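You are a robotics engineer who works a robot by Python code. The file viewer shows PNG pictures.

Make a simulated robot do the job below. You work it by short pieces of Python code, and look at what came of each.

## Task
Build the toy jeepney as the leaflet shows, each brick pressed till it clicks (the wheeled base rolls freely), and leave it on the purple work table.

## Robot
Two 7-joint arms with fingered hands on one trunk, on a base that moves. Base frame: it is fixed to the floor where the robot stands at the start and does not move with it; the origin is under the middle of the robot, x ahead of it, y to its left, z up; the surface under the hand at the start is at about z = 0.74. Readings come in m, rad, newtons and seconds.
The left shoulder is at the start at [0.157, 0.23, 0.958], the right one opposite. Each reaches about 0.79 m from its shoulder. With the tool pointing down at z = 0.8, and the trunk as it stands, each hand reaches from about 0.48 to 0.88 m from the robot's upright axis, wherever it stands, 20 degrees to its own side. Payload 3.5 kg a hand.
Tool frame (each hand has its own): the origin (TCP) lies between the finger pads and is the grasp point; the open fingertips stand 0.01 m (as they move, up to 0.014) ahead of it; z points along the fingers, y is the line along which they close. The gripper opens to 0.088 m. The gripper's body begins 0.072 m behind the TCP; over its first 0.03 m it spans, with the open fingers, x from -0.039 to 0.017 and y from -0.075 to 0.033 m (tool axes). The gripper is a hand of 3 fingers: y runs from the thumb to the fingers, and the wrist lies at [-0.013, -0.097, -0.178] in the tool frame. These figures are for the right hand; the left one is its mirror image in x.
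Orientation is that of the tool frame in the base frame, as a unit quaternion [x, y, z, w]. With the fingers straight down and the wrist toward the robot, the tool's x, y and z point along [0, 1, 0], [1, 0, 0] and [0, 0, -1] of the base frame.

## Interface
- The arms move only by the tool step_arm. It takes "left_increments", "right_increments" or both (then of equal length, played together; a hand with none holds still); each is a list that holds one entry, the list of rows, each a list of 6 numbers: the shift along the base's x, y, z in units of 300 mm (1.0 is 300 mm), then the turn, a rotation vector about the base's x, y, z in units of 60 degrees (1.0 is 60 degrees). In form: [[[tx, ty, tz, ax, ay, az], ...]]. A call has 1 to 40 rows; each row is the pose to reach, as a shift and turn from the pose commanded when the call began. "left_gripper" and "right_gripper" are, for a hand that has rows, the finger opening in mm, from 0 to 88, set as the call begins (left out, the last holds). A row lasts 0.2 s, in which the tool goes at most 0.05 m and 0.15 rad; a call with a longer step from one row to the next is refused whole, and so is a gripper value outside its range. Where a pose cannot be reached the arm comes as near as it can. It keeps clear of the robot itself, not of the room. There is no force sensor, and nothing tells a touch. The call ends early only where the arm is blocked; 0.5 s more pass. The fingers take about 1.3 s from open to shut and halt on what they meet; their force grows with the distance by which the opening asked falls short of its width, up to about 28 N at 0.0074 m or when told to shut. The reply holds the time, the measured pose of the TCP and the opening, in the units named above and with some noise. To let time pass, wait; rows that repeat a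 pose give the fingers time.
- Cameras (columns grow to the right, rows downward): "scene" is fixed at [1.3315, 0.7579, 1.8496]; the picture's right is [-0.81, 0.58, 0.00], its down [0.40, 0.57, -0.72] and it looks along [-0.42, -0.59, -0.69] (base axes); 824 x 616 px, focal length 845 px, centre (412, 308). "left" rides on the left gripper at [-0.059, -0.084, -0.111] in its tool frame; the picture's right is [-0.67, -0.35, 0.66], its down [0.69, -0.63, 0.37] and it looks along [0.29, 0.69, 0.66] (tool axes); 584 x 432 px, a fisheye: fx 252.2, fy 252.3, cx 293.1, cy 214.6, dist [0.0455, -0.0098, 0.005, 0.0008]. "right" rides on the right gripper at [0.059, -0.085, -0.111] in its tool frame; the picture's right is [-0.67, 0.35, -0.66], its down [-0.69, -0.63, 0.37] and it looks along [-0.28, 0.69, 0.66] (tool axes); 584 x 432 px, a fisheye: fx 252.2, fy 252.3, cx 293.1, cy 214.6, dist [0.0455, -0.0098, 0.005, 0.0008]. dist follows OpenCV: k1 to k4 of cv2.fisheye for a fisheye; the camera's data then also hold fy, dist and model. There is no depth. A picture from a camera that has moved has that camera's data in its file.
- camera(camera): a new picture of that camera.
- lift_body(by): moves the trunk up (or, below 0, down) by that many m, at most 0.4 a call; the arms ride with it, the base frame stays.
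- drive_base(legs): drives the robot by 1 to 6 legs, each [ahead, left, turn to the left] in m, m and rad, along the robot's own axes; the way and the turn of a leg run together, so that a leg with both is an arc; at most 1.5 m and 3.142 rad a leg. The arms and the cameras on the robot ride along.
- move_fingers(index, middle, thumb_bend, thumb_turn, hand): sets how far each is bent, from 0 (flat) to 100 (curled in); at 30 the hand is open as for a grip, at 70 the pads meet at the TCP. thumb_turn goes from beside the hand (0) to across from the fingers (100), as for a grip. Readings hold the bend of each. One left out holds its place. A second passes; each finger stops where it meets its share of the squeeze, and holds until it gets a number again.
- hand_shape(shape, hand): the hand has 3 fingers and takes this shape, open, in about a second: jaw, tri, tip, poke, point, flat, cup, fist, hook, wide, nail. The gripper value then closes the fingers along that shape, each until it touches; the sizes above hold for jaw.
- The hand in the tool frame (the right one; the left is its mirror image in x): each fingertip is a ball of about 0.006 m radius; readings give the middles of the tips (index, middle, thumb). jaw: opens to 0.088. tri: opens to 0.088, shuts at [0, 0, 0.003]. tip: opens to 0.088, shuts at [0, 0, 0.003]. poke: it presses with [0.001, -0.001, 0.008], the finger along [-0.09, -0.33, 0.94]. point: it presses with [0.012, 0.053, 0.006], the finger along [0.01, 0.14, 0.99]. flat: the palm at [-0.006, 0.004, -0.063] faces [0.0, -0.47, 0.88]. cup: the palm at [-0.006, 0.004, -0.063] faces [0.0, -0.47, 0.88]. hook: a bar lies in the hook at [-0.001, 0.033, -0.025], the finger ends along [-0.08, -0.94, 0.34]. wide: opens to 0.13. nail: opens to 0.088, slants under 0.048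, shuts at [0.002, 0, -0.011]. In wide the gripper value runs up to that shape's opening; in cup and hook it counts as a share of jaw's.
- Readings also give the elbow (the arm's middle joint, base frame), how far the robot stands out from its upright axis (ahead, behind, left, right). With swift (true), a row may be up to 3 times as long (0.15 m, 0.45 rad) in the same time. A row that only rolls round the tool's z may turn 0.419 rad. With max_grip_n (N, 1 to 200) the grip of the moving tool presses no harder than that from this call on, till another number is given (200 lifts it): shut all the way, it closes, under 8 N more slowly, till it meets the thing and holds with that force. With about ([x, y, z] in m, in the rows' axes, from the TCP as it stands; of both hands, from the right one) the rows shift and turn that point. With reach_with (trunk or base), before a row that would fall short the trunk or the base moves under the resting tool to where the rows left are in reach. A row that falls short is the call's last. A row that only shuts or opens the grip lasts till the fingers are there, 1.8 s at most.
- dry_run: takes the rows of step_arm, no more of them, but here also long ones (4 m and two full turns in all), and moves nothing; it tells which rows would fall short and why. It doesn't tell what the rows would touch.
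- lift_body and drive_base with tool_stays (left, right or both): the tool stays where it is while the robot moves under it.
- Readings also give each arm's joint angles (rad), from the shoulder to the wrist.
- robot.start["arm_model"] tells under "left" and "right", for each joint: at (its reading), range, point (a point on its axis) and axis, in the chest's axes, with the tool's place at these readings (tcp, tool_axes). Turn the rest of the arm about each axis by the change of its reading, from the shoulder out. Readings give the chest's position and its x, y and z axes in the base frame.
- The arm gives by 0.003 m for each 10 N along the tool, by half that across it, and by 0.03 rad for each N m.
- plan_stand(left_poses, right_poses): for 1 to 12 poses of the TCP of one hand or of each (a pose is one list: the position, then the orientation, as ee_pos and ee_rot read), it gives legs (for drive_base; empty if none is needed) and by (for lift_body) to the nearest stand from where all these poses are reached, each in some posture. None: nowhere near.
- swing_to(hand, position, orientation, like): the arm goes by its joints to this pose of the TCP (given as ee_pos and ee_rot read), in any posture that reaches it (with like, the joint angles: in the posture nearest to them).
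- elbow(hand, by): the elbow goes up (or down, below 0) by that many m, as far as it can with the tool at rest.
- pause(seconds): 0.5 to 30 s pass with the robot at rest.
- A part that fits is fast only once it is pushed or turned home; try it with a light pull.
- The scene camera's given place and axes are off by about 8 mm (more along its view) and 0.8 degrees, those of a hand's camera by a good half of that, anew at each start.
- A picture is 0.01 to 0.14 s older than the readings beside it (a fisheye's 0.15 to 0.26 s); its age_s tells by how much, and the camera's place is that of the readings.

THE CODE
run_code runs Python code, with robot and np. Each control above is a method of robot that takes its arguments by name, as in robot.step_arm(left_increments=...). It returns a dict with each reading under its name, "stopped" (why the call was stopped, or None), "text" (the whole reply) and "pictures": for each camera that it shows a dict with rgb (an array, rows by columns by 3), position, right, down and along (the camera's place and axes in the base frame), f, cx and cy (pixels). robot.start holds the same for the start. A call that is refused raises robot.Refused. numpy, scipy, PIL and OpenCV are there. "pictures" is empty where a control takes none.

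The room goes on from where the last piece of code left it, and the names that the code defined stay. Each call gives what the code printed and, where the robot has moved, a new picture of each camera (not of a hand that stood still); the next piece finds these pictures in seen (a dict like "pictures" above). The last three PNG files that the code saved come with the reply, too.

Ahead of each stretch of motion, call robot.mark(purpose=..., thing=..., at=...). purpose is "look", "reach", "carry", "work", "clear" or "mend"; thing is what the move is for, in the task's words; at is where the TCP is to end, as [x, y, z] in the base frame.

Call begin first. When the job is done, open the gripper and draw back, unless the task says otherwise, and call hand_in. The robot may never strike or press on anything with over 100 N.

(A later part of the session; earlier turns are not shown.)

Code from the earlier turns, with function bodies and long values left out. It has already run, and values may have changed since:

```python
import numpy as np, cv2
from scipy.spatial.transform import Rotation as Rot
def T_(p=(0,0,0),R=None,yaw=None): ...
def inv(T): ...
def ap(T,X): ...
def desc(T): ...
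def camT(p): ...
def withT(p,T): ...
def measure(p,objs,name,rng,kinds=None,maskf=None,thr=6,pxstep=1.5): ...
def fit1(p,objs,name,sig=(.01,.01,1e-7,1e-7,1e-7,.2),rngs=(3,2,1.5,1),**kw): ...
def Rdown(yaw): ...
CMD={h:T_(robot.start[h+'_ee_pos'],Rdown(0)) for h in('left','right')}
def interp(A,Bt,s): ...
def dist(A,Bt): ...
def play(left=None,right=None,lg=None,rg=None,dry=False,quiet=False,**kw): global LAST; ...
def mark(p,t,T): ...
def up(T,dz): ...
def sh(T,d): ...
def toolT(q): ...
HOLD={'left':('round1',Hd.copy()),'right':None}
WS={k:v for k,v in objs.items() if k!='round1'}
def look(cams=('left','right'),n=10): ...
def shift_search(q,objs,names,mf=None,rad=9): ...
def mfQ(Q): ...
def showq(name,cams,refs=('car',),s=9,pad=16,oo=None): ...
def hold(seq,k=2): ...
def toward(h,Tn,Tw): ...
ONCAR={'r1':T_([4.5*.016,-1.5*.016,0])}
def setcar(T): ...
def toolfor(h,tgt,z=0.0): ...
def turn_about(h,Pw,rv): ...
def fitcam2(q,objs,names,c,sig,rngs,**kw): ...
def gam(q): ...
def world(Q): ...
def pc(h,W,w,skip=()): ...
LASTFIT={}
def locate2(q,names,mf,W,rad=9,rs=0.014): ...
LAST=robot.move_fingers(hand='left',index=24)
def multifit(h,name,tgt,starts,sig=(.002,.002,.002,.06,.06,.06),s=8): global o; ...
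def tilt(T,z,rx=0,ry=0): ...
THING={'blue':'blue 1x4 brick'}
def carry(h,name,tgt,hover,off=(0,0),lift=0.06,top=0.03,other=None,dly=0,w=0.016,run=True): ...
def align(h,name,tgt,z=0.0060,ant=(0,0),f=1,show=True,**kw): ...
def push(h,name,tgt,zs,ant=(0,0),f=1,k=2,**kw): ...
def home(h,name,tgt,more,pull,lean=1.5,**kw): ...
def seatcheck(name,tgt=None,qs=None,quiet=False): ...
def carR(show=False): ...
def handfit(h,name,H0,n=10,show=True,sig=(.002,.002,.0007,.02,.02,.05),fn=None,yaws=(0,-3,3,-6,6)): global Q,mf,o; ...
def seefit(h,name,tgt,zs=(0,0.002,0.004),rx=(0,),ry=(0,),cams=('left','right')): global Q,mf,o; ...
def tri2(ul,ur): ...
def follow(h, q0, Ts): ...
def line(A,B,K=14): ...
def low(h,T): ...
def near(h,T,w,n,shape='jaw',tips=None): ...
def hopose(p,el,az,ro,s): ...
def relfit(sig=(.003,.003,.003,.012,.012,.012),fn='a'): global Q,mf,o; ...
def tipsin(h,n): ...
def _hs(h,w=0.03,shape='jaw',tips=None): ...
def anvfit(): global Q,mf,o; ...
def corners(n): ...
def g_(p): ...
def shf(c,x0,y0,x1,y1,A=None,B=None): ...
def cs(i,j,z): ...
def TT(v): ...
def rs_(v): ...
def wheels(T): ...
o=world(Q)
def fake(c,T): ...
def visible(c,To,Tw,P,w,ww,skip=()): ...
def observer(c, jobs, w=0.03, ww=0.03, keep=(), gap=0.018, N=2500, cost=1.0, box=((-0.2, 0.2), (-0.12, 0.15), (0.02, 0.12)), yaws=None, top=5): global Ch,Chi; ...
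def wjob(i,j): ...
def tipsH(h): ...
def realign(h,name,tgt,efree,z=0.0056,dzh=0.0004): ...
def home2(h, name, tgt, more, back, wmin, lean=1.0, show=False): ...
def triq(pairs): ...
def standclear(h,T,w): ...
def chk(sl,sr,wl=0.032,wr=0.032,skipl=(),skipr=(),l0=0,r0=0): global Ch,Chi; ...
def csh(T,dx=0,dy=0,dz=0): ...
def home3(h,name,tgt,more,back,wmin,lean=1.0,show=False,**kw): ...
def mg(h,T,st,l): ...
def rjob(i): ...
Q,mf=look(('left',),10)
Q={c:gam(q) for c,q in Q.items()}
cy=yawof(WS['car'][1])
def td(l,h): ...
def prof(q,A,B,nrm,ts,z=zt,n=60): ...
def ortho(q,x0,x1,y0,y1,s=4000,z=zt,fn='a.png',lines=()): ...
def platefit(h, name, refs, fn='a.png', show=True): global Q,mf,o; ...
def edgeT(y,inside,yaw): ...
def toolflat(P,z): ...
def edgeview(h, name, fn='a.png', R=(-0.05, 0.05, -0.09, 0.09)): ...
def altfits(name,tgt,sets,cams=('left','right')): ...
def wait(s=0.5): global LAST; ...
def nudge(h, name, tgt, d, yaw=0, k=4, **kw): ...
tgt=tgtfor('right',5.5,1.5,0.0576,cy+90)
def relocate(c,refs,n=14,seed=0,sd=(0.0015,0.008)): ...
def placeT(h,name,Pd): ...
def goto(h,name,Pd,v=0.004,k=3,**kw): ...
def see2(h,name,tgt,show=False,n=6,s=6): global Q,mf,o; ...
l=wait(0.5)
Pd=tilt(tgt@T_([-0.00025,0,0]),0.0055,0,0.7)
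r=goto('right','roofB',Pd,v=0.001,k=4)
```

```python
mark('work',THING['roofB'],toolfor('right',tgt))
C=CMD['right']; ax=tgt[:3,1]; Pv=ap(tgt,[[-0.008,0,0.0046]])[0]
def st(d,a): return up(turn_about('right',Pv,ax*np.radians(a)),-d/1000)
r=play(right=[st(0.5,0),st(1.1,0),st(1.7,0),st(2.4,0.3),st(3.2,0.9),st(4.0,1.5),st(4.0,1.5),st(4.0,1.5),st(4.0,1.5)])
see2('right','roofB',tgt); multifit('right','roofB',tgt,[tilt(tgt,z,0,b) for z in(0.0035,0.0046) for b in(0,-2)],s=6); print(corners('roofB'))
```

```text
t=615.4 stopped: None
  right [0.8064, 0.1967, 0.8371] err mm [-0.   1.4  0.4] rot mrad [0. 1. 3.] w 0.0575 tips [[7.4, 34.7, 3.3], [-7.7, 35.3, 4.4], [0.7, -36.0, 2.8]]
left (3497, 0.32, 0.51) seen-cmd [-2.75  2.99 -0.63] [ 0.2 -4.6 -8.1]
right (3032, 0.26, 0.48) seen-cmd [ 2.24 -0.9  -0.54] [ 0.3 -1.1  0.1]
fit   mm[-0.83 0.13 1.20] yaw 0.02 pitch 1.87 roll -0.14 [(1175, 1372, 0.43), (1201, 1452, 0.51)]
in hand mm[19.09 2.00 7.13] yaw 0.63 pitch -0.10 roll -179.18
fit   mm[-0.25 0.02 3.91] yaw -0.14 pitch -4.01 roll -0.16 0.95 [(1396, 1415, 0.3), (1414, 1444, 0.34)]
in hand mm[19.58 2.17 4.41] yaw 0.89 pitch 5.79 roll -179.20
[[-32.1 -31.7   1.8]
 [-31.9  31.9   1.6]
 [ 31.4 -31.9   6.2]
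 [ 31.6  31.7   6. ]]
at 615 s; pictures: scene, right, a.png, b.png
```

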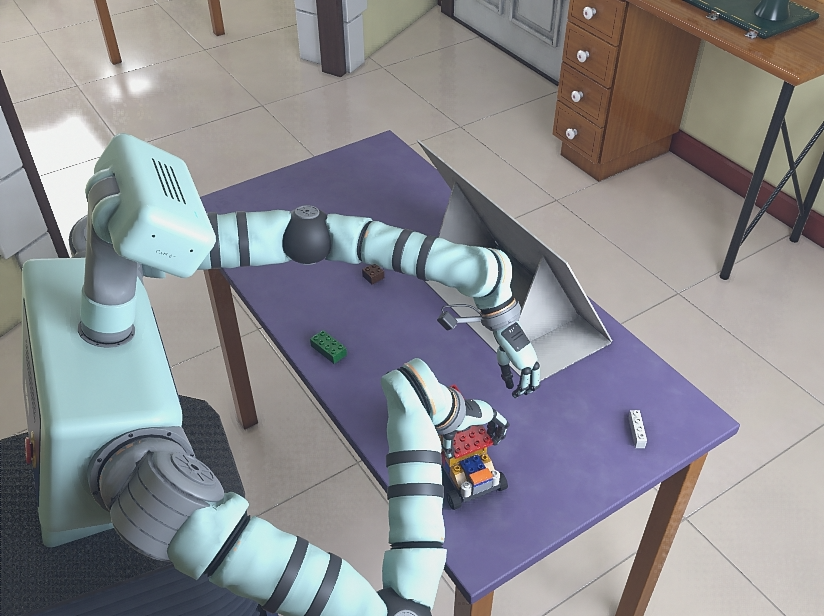

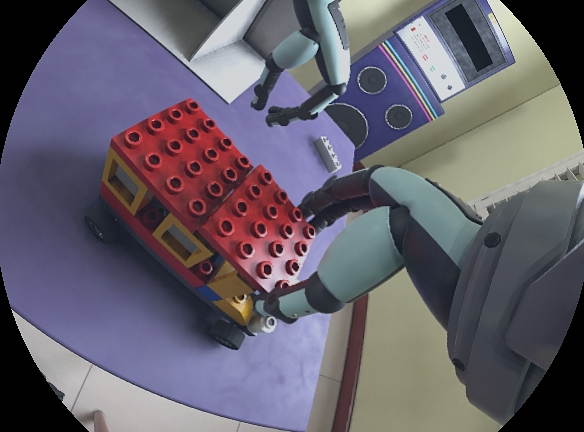

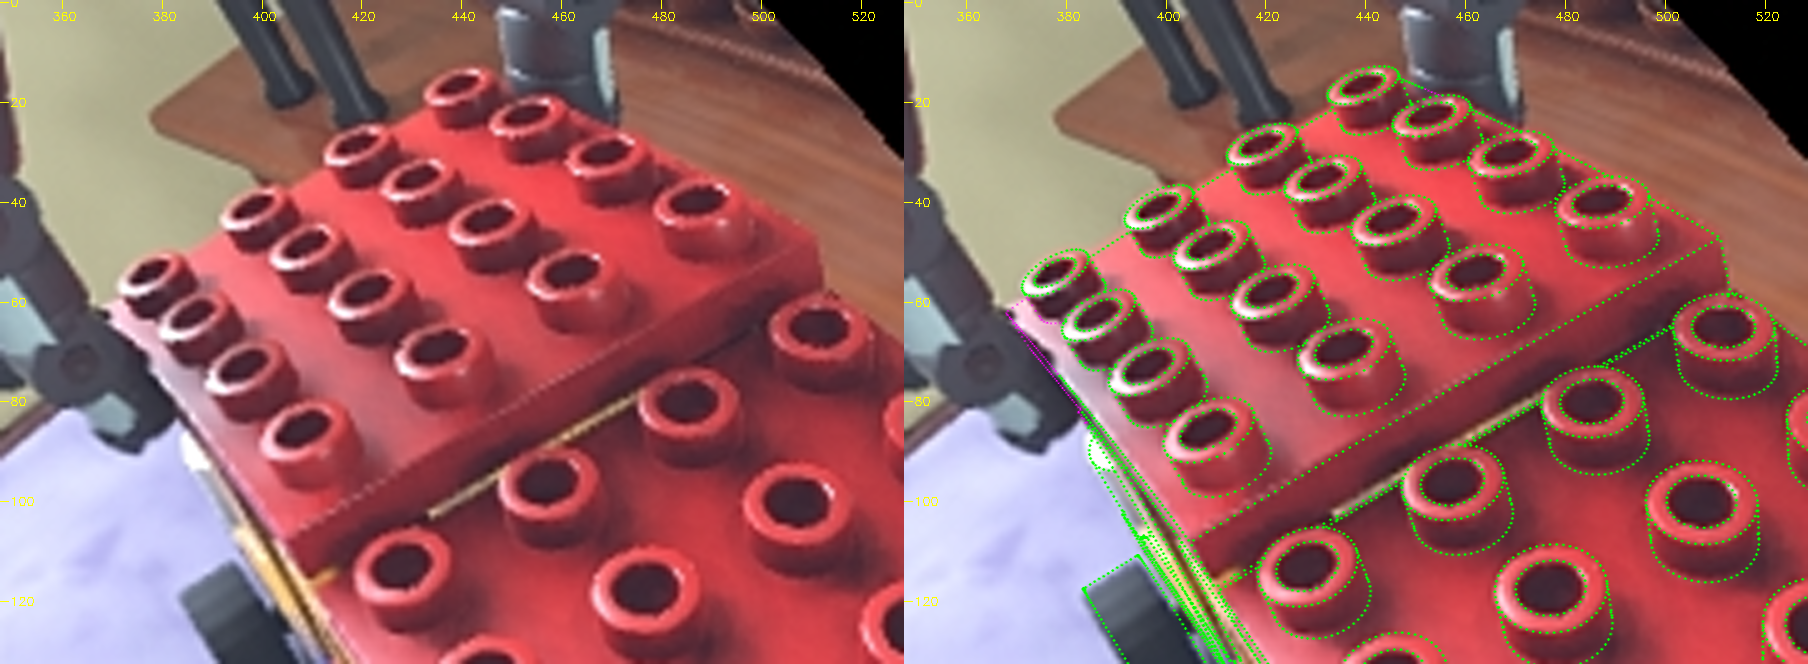

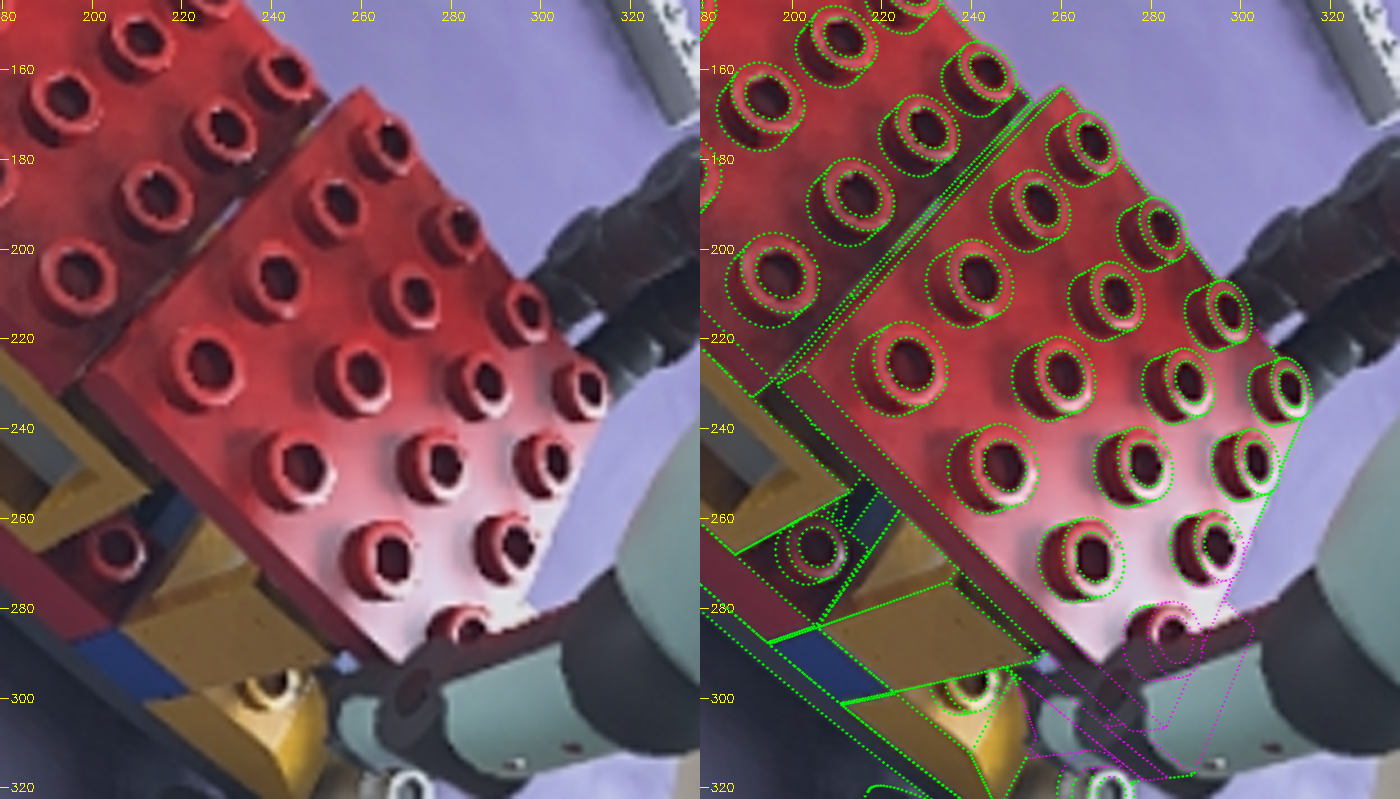

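```python
P=o['roofB'][1]; WS['roofB']=(WS['roofB'][0],P.copy()); C=CMD['right']; HOLD['right']=None
TP=T_(ap(tgt,[[0.002,0,0.0064+0.014]])[0],Rdown(cy+90)); TPc=toward('right',toolT(Q['right']),TP); TPc[:3,:3]=TP[:3,:3]
mark('work',THING['roofB'],TP)
r=play(right=[C,C,up(C,0.006),up(T_(interp(C,TPc,0.3)[:3,3],interp(C,TPc,0.5)[:3,:3]),0.015),up(TPc,0.013),up(TPc,0.013)],rg=74,max_grip_n=200)
see2(None,'roofB',tgt); multifit(None,'roofB',tgt,[tilt(tgt,z,0,b) for z in(0.0035,0.0046) for b in(0,-2,-4)],s=6); print(corners('roofB'))
```

```text
t=617.8 stopped: None
  right [0.8, 0.1751, 0.8612] err mm [-0.   0.7  0. ] rot mrad [ 3. -0.  6.] w 0.0734 tips [[7.1, 42.5, 3.1], [-7.6, 42.5, 3.9], [0.0, -44.1, 2.3]]
left (3525, 0.31, 0.51) seen-cmd [-3.03  2.74 -0.34] [ 0.4 -5.  -8.2]
right (2763, 0.23, 0.49) seen-cmd [ 1.6  -0.41 -0.53] [ 3.7 -3.5  2.2]
fit   mm[-0.23 -0.01 3.98] yaw -0.10 pitch -4.13 roll -0.15 [(1463, 1481, 0.28), (1040, 1060, 0.26)]
fit   mm[-0.26 -0.05 3.94] yaw -0.14 pitch -3.90 roll -0.23 0.95 [(1426, 1485, 0.36), (1038, 1061, 0.29)]
[[-32.1 -31.8   1.9]
 [-31.9  31.8   1.7]
 [ 31.4 -31.9   6.2]
 [ 31.6  31.7   6. ]]
at 618 s; pictures: scene, right, a.png, b.png
```

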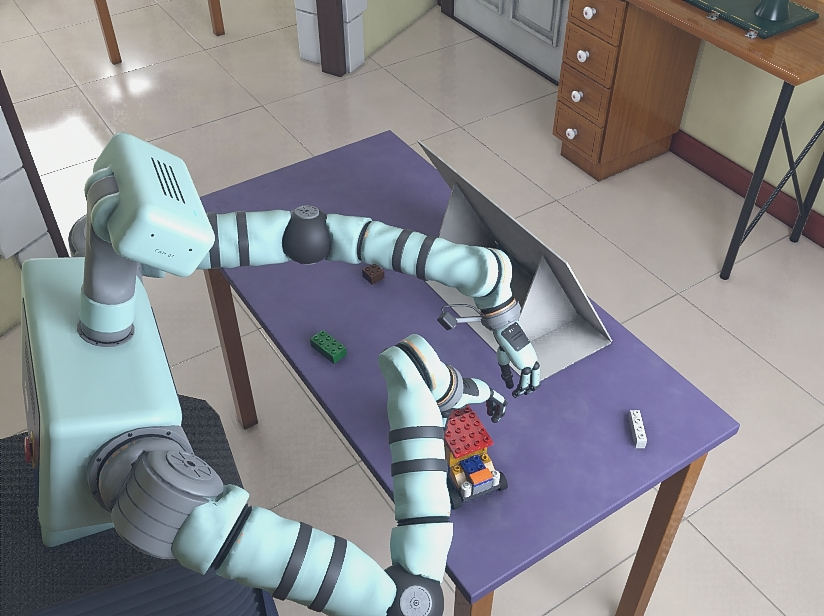

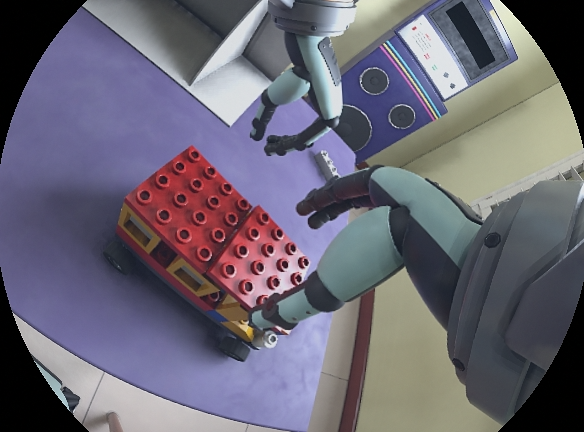

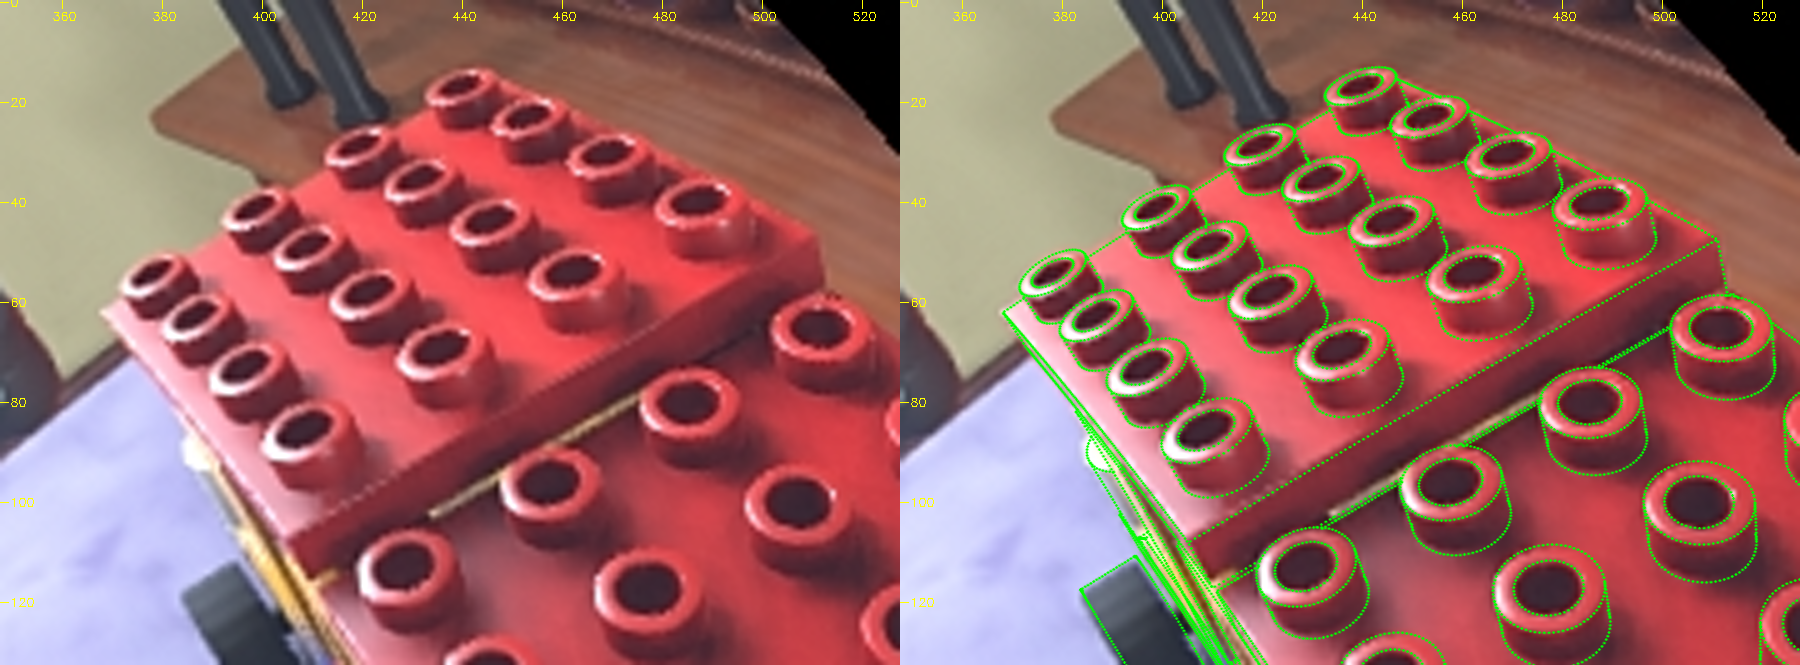

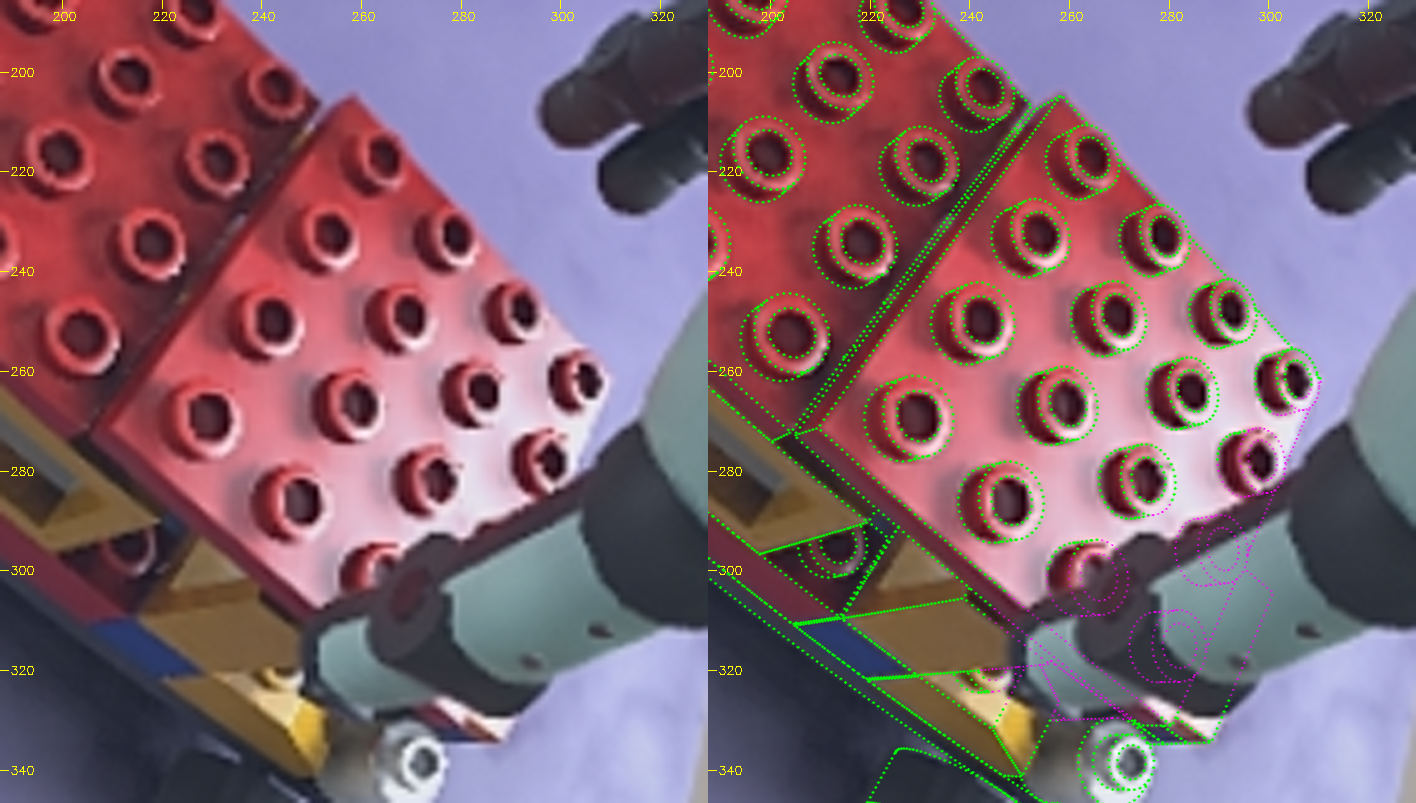

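```python
TP=T_(ap(tgt,[[0.0045,0.002,0.0064+0.014]])[0],Rdown(cy+90))
TPc=toward('right',toolT(Q['right']),TP); TPc[:3,:3]=TP[:3,:3]; C=CMD['right']
seq=[interp(C,up(TPc,0.013),(k+1)/3) for k in range(3)]+[up(TPc,d/1000) for d in(10,7,5,3,1,-1.5,-4.5,-7.5,-10,-11.5,-11.5,-11.5)]
r=play(right=seq,rg=5,max_grip_n=200)
see2(None,'roofB',tgt); multifit(None,'roofB',tgt,[tilt(tgt,z,0,b) for z,b in((0,0),(0.001,0),(0.002,-3),(0.003,0))],s=6); print(corners('roofB'))
```

```text
t=621.2 stopped: None
  right [0.8019, 0.1713, 0.8467] err mm [-0.2  0.2 10. ] rot mrad [4. 8. 7.] w 0.0053 tips [[7.6, 4.7, 2.2], [-8.2, 4.9, 1.9], [0.4, -2.1, -0.2]]
left (3278, 0.47, 0.35) seen-cmd [-2.67 -4.84  1.89] [20.8 11.9  3.9]
right (2539, 0.33, 0.3) seen-cmd [ 1.12 -7.08 10.07] [1.8 7.4 4.9]
fit   mm[-0.08 -0.68 4.34] yaw 0.20 pitch -4.77 roll -0.47 [(671, 850, 0.47), (528, 887, 0.55)]
fit   mm[-0.59 -0.34 0.54] yaw 0.14 pitch -2.99 roll -0.97 0.52 [(767, 840, 0.37), (645, 858, 0.49)]
[[-32.3 -32.2  -0.6]
 [-32.4  31.4  -1.7]
 [ 31.2 -32.1   2.7]
 [ 31.1  31.5   1.7]]
at 621 s; pictures: scene, right, a.png, b.png
```

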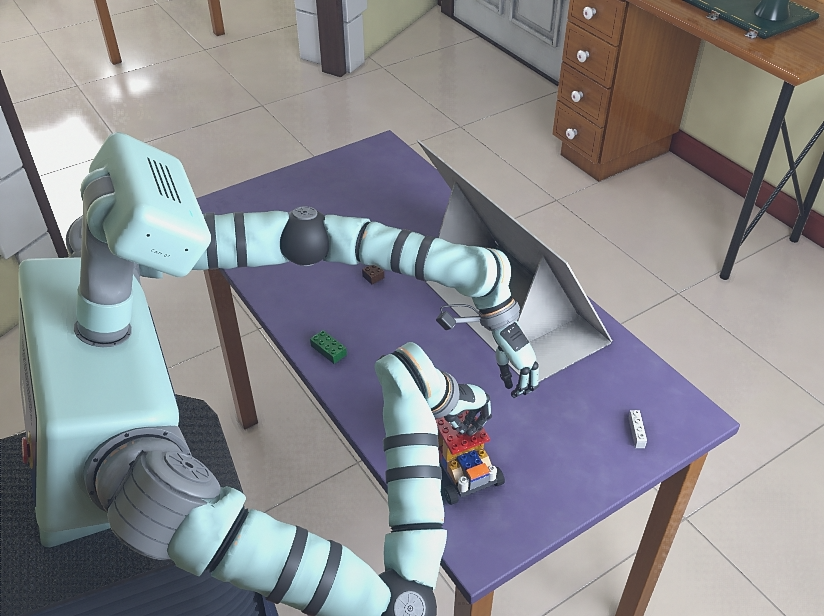

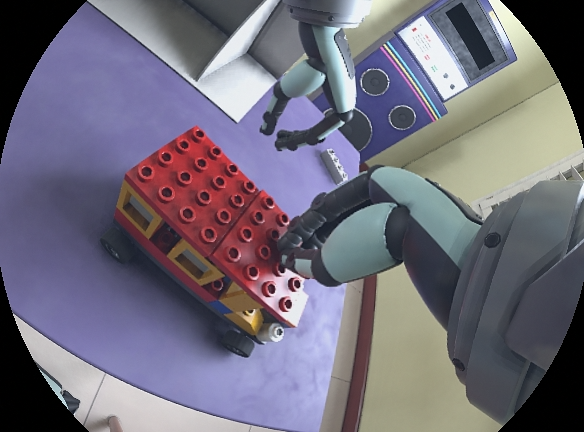

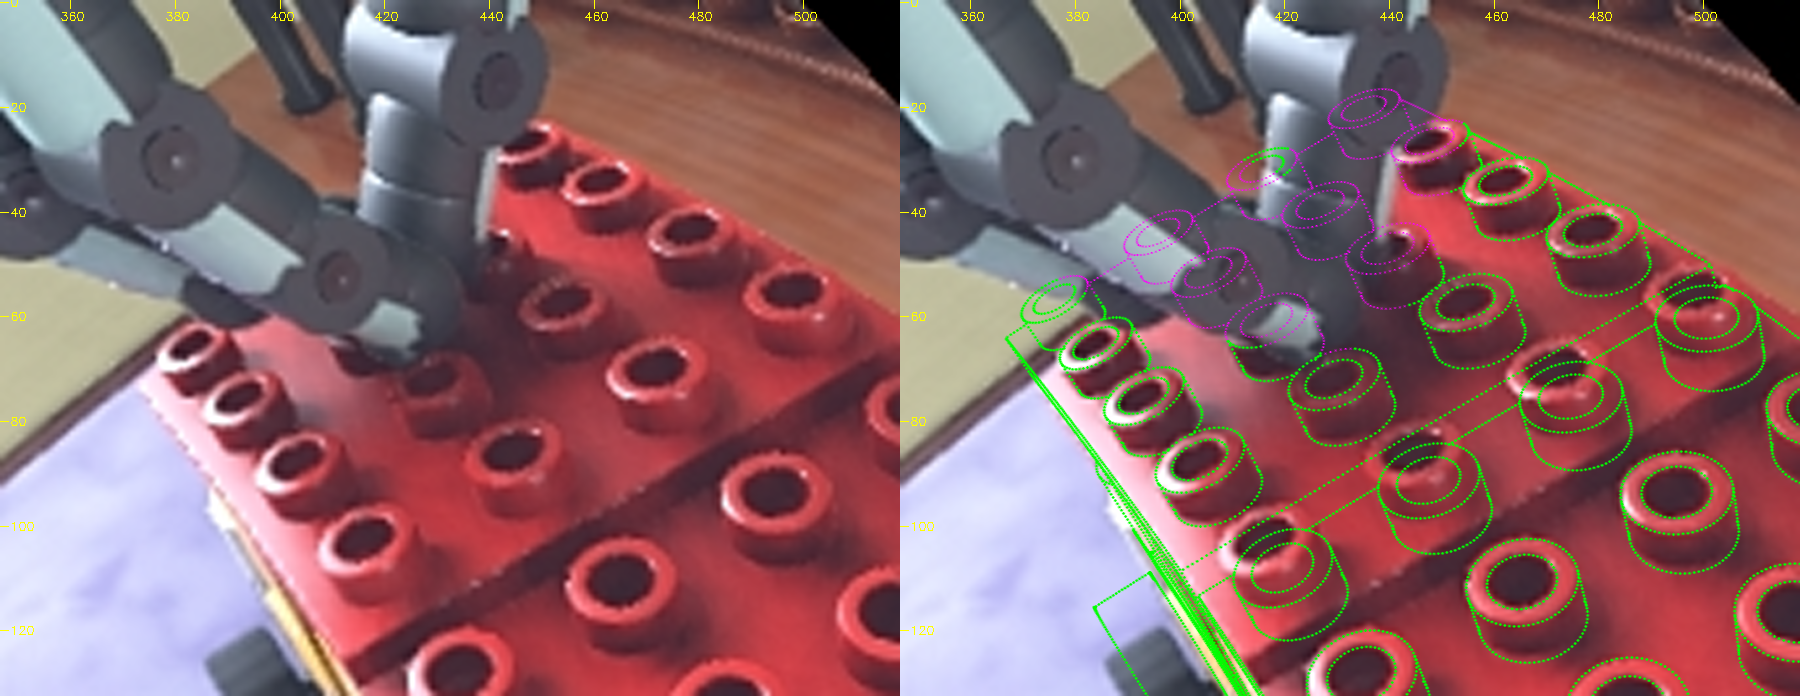

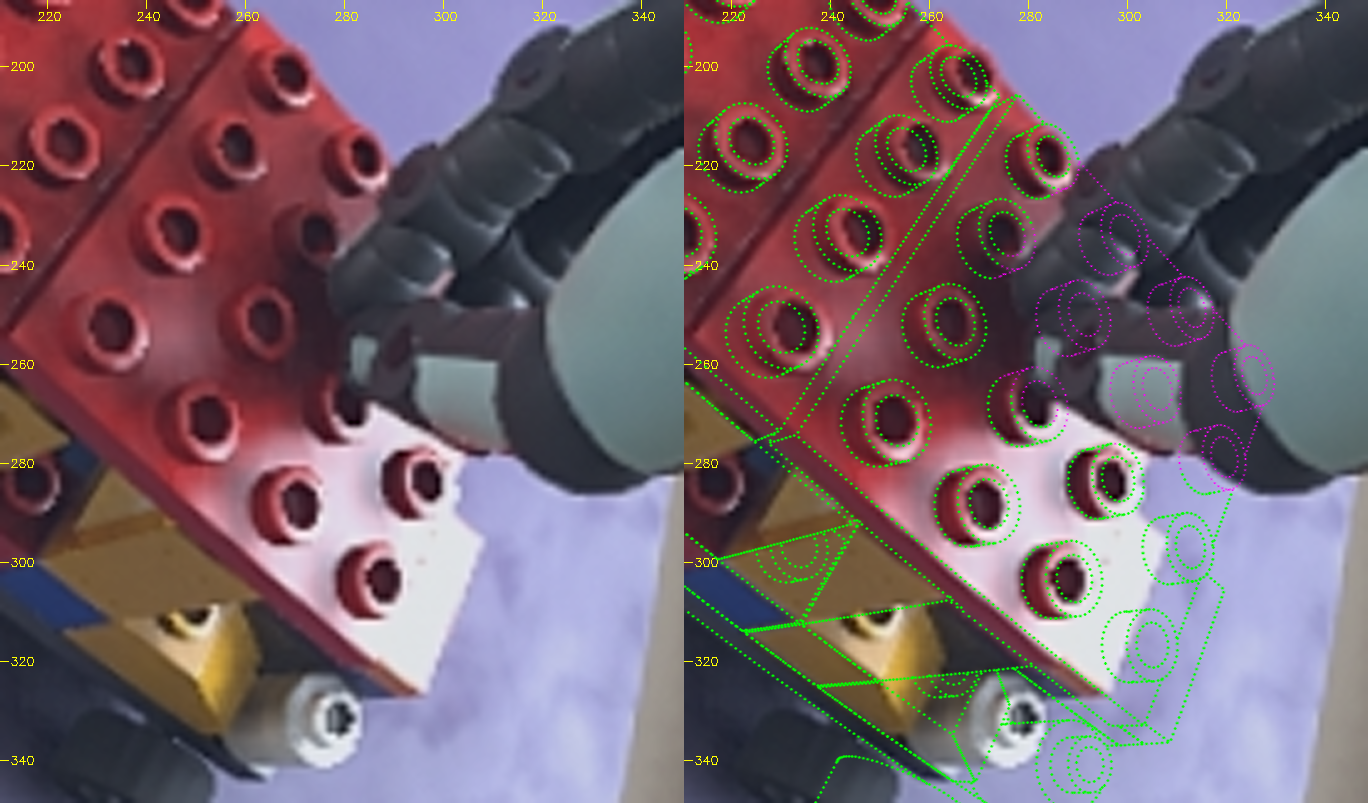

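```python
def shiftcar(dx,dy=0,yaw=0):
    global tgt
    L=inv(WS['car'][1])@tgt; T0=WS['car'][1]; T=T0@T_([dx,dy,0],yaw=yaw); setcar(T); tgt=T@L; LASTFIT.clear(); return T@inv(T0)
D=shiftcar(-0.0098); WS['roofB']=(WS['roofB'][0],tilt(tgt,0.001,0,-2))
see2(None,'roofB',tgt); multifit(None,'roofB',tgt,[tilt(tgt,z,0,b) for z,b in((0,0),(0.001,0),(0.001,-2),(0.002,-3),(0.003,0))],s=6); print(corners('roofB'))
print((ap(inv(tgt)@toolT(Q['right']),np.array(LAST['right_fingertips']))*1000).round(1))
```

```text
left (3443, 0.4, 0.5) seen-cmd [-1.57  1.34  1.46] [ 3.6  8.6 -1.2]
right (3061, 0.26, 0.46) seen-cmd [ 2.28 -0.95  9.82] [2.7 7.  4.5]
fit   mm[-0.20 -0.25 0.88] yaw 0.04 pitch -4.09 roll -0.47 [(1146, 1169, 0.36), (1058, 1095, 0.27)]
fit   mm[-0.20 -0.26 0.88] yaw 0.04 pitch -4.13 roll -0.48 0.85 [(1146, 1168, 0.36), (1059, 1095, 0.28)]
[[-31.9 -32.1  -1.1]
 [-31.9  31.5  -1.7]
 [ 31.5 -32.    3.4]
 [ 31.5  31.6   2.9]]
[[  2.7  -1.9  17.1]
 [-13.1  -2.2  17.4]
 [ -4.5   4.9  19.4]]
at 621 s; pictures: a.png, b.png
```

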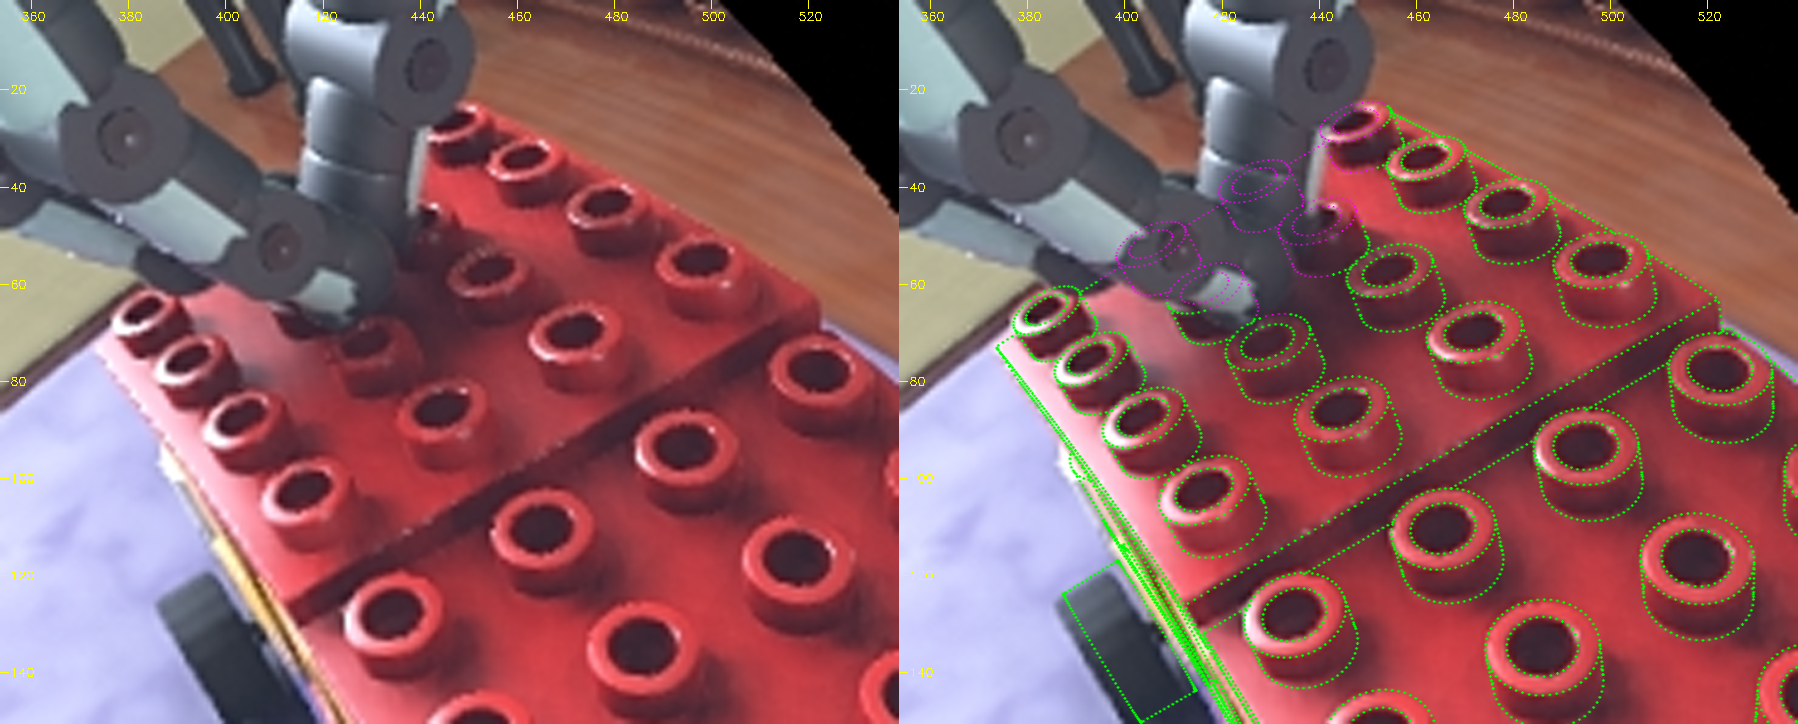

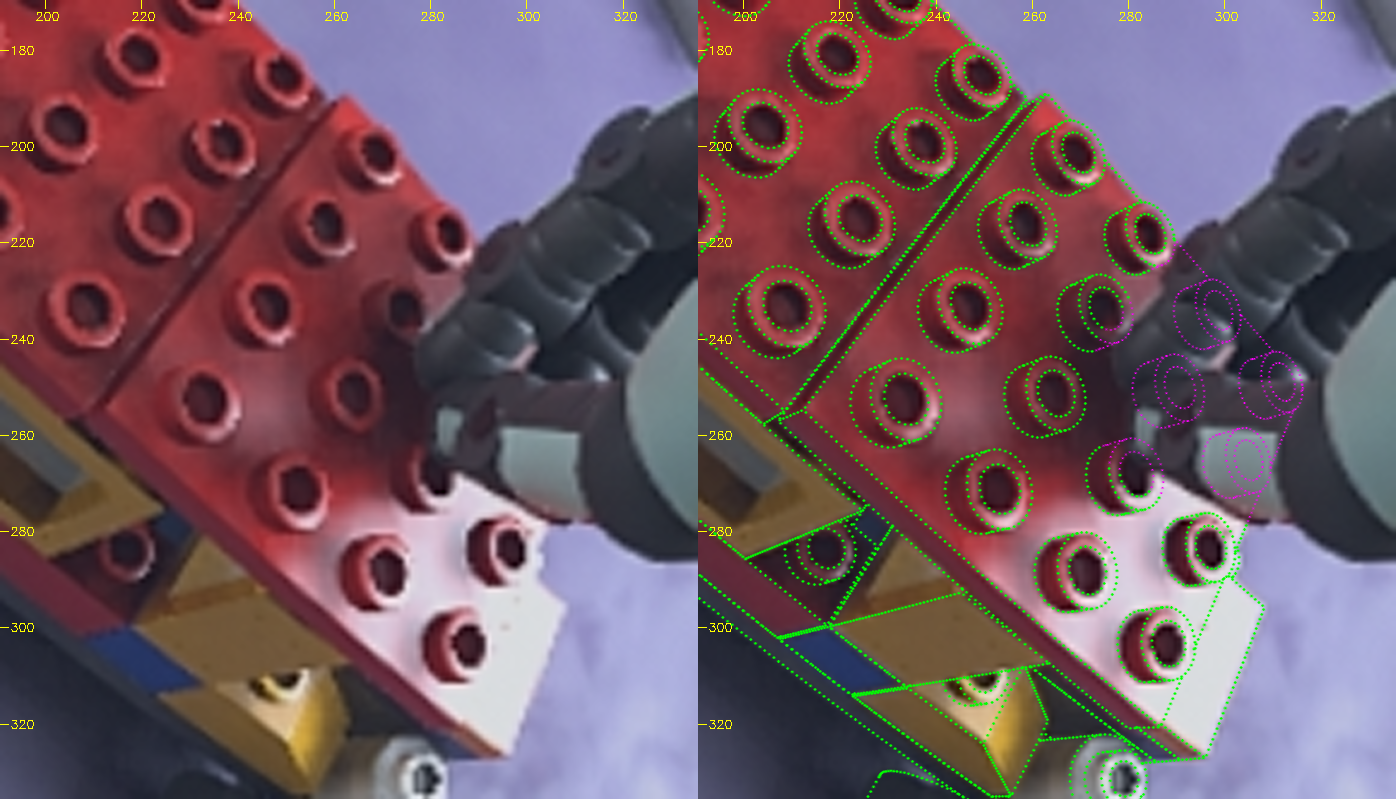

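```python
C=CMD['right']; Tn=toolT(Q['right']); efree=np.array([0.0018,-0.0008,-0.0005])
TP=T_(ap(tgt,[[0.0238,0.002,0.0064+0.014]])[0],Rdown(cy+90)); TPc=sh(TP,-efree); A=C.copy(); A[2,3]=TPc[2,3]; print(desc(inv(A)@TPc))
mark('work',THING['roofB'],TP)
seq=[up(A,d/1000) for d in(-5,2,8,11)]+[up(interp(A,TPc,0.5),0.012),up(TPc,0.011)]
r=play(right=hold(seq,1),quiet=True); print(r['right_fingertips'])
see2(None,'roofB',tgt); multifit(None,'roofB',tgt,[o['roofB'][1],tilt(tgt,0.001,0,-4)],s=6); print(corners('roofB'))
print((ap(inv(tgt)@toolT(Q['right']),np.array(LAST['right_fingertips']))*1000).round(1))
```

```text
mm[28.76 0.28 0.00] yaw 0.00 pitch 0.00 roll 0.00
[[0.0073, 0.009, 0.0046], [-0.007, 0.0098, 0.0029], [0.0001, -0.0101, 0.0029]]
left (3352, 0.32, 0.51) seen-cmd [-2.3   5.92 -0.31] [-0.  -4.9 -8. ]
right (2807, 0.25, 0.47) seen-cmd [3.01 5.32 0.99] [ 3.2 -3.1  3.5]
fit   mm[-0.03 -0.00 0.98] yaw -0.10 pitch -3.70 roll 0.05 [(992, 1027, 0.35), (811, 841, 0.24)]
fit   mm[-0.02 -0.00 0.98] yaw -0.10 pitch -3.72 roll 0.05 0.84 [(992, 1027, 0.35), (810, 841, 0.24)]
[[-31.8 -31.7  -1.1]
 [-31.7  31.9  -1.1]
 [ 31.7 -31.9   3. ]
 [ 31.8  31.7   3.1]]
[[24.9 -7.  28.2]
 [10.6 -7.9 30. ]
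 [17.6 12.  30. ]]
at 623 s; pictures: scene, right, a.png, b.png
```

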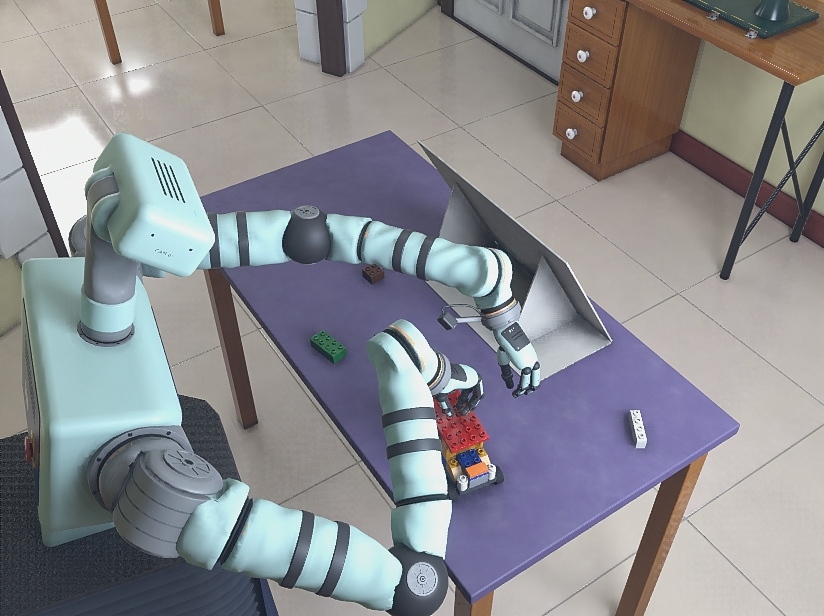

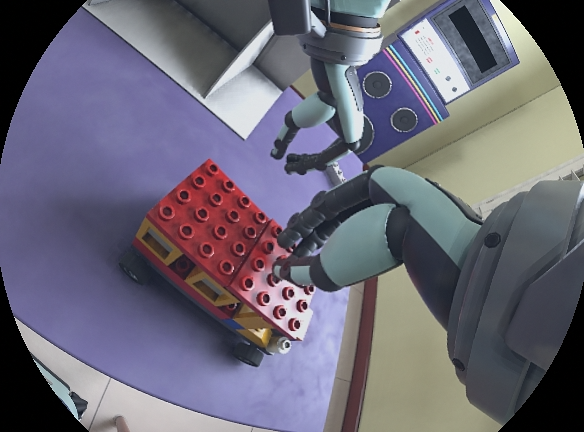

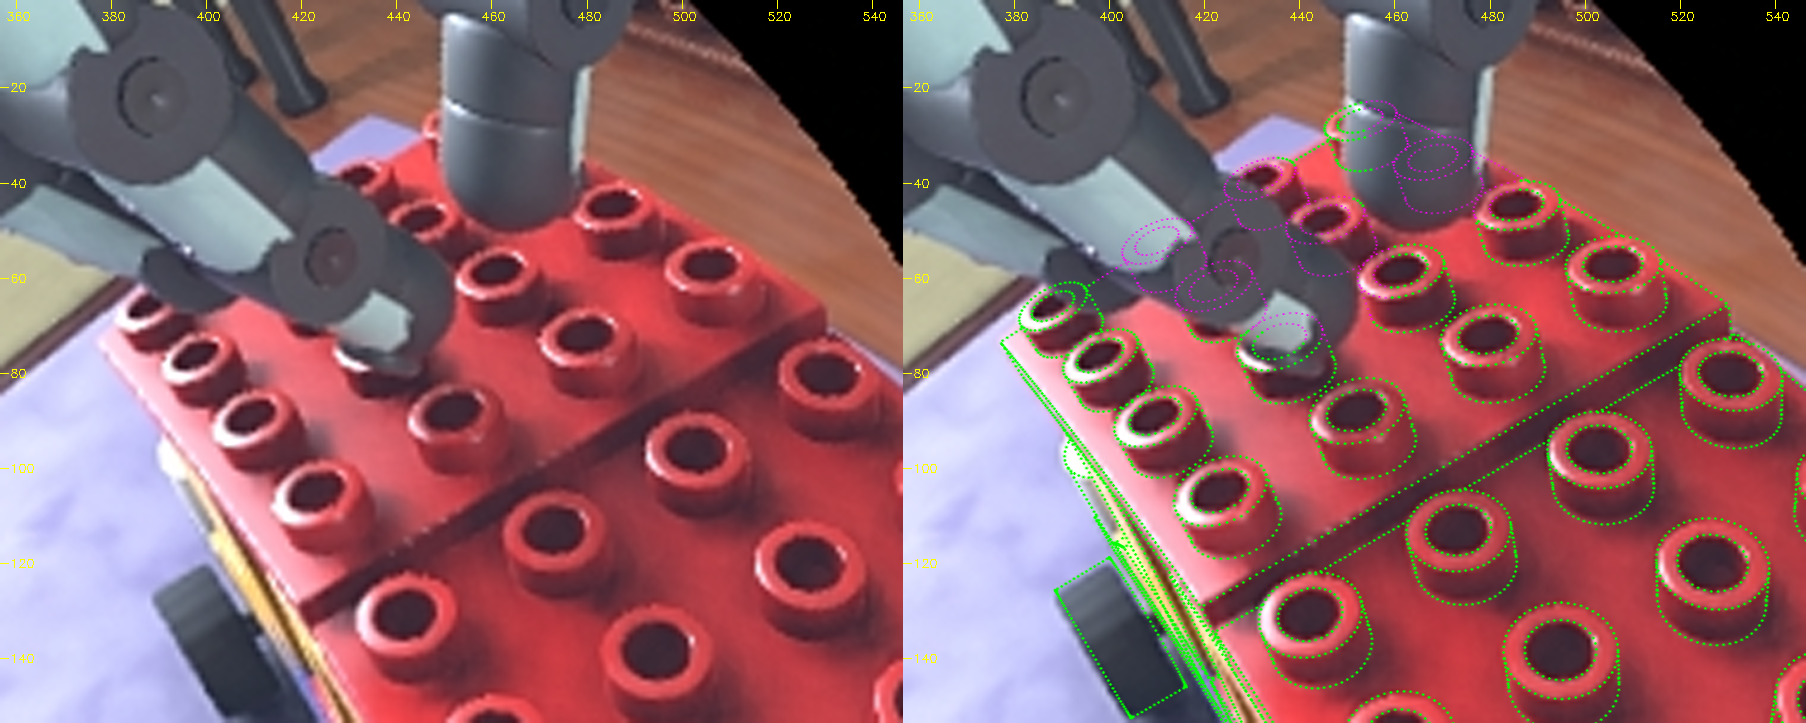

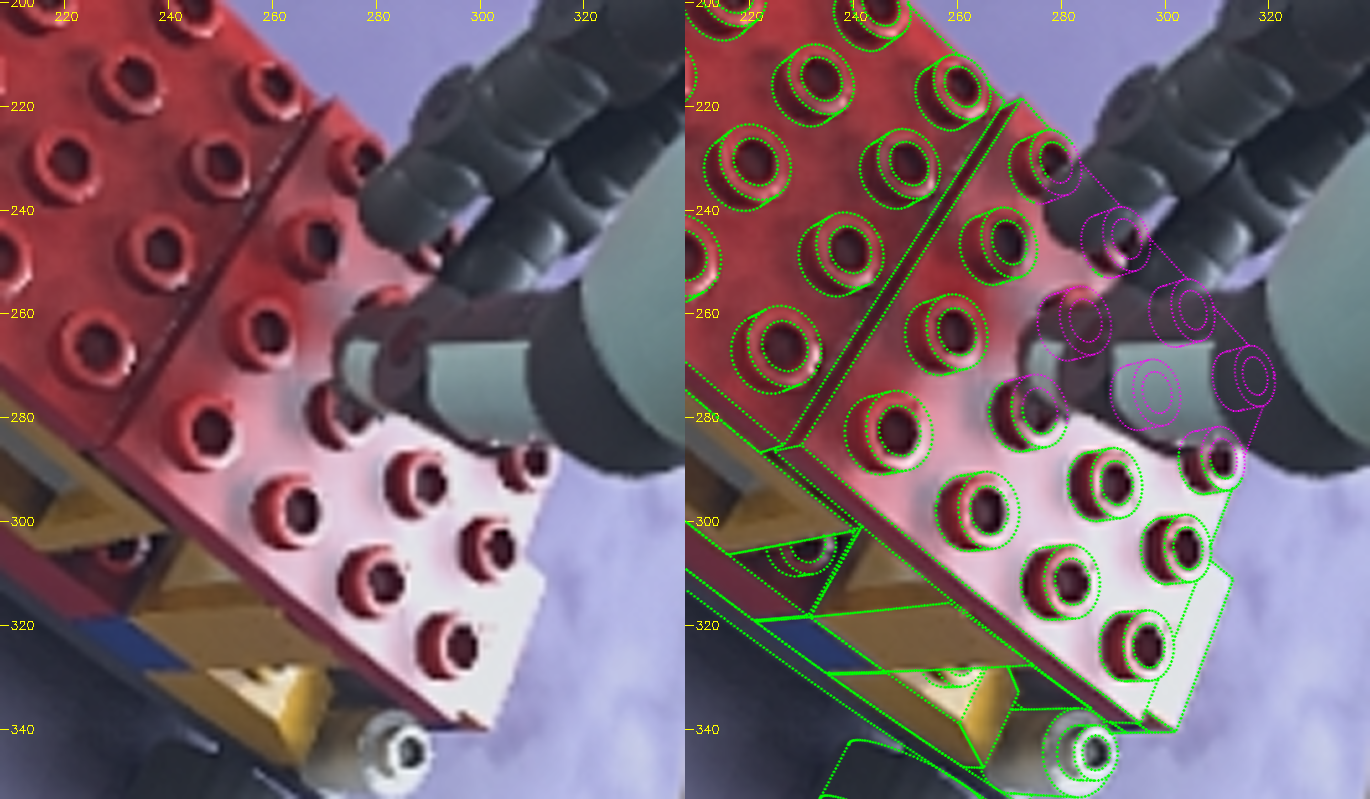

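```python
D=shiftcar(-0.0033,0.0002); WS['roofB']=(WS['roofB'][0],D@o['roofB'][1])
TP=T_(ap(tgt,[[0.024,0.002,0.0064+0.014]])[0],Rdown(cy+90)); TPc=sh(TP,-efree); print(desc(inv(CMD['right'])@TPc))
r=play(right=[up(TPc,d/1000) for d in(9,6,3.5,1,-2,-5,-7.5,-7.5,-7.5)])
see2(None,'roofB',tgt); multifit(None,'roofB',tgt,[tilt(tgt,z,0,b) for z,b in((0,0),(0.001,-3))],s=6); print(corners('roofB'))
print((ap(inv(tgt)@toolT(Q['right']),np.array(LAST['right_fingertips']))*1000).round(1))
```

```text
mm[3.50 0.20 11.00] yaw 0.00 pitch 0.00 roll 0.00
t=625.2 stopped: None
  right [0.7957, 0.1389, 0.8496] err mm [ 0.6 -0.7  8.9] rot mrad [ 3. -0.  6.] w 0.0047 tips [[6.7, 10.0, 4.7], [-8.3, 6.3, 2.2], [-1.0, -9.9, 3.5]]
left (3426, 0.38, 0.51) seen-cmd [-1.85  0.67  0.4 ] [ 1.6  0.1 -4.3]
right (2850, 0.24, 0.45) seen-cmd [ 1.99 -3.54  6.7 ] [ 1.4 -1.4  4.2]
fit   mm[-0.38 -0.31 0.67] yaw -0.03 pitch -0.56 roll -1.08 [(633, 700, 0.45), (606, 635, 0.34)]
fit   mm[-0.37 -0.10 0.12] yaw -0.09 pitch 0.86 roll 0.16 0.83 [(670, 705, 0.3), (618, 636, 0.32)]
[[-32.2 -31.9   0.5]
 [-32.1  31.7   0.7]
 [ 31.4 -31.9  -0.4]
 [ 31.5  31.7  -0.3]]
[[33.4 -7.2 15.4]
 [18.4 -3.6 17.9]
 [25.6 12.6 16.6]]
at 625 s; pictures: scene, right, a.png, b.png
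```

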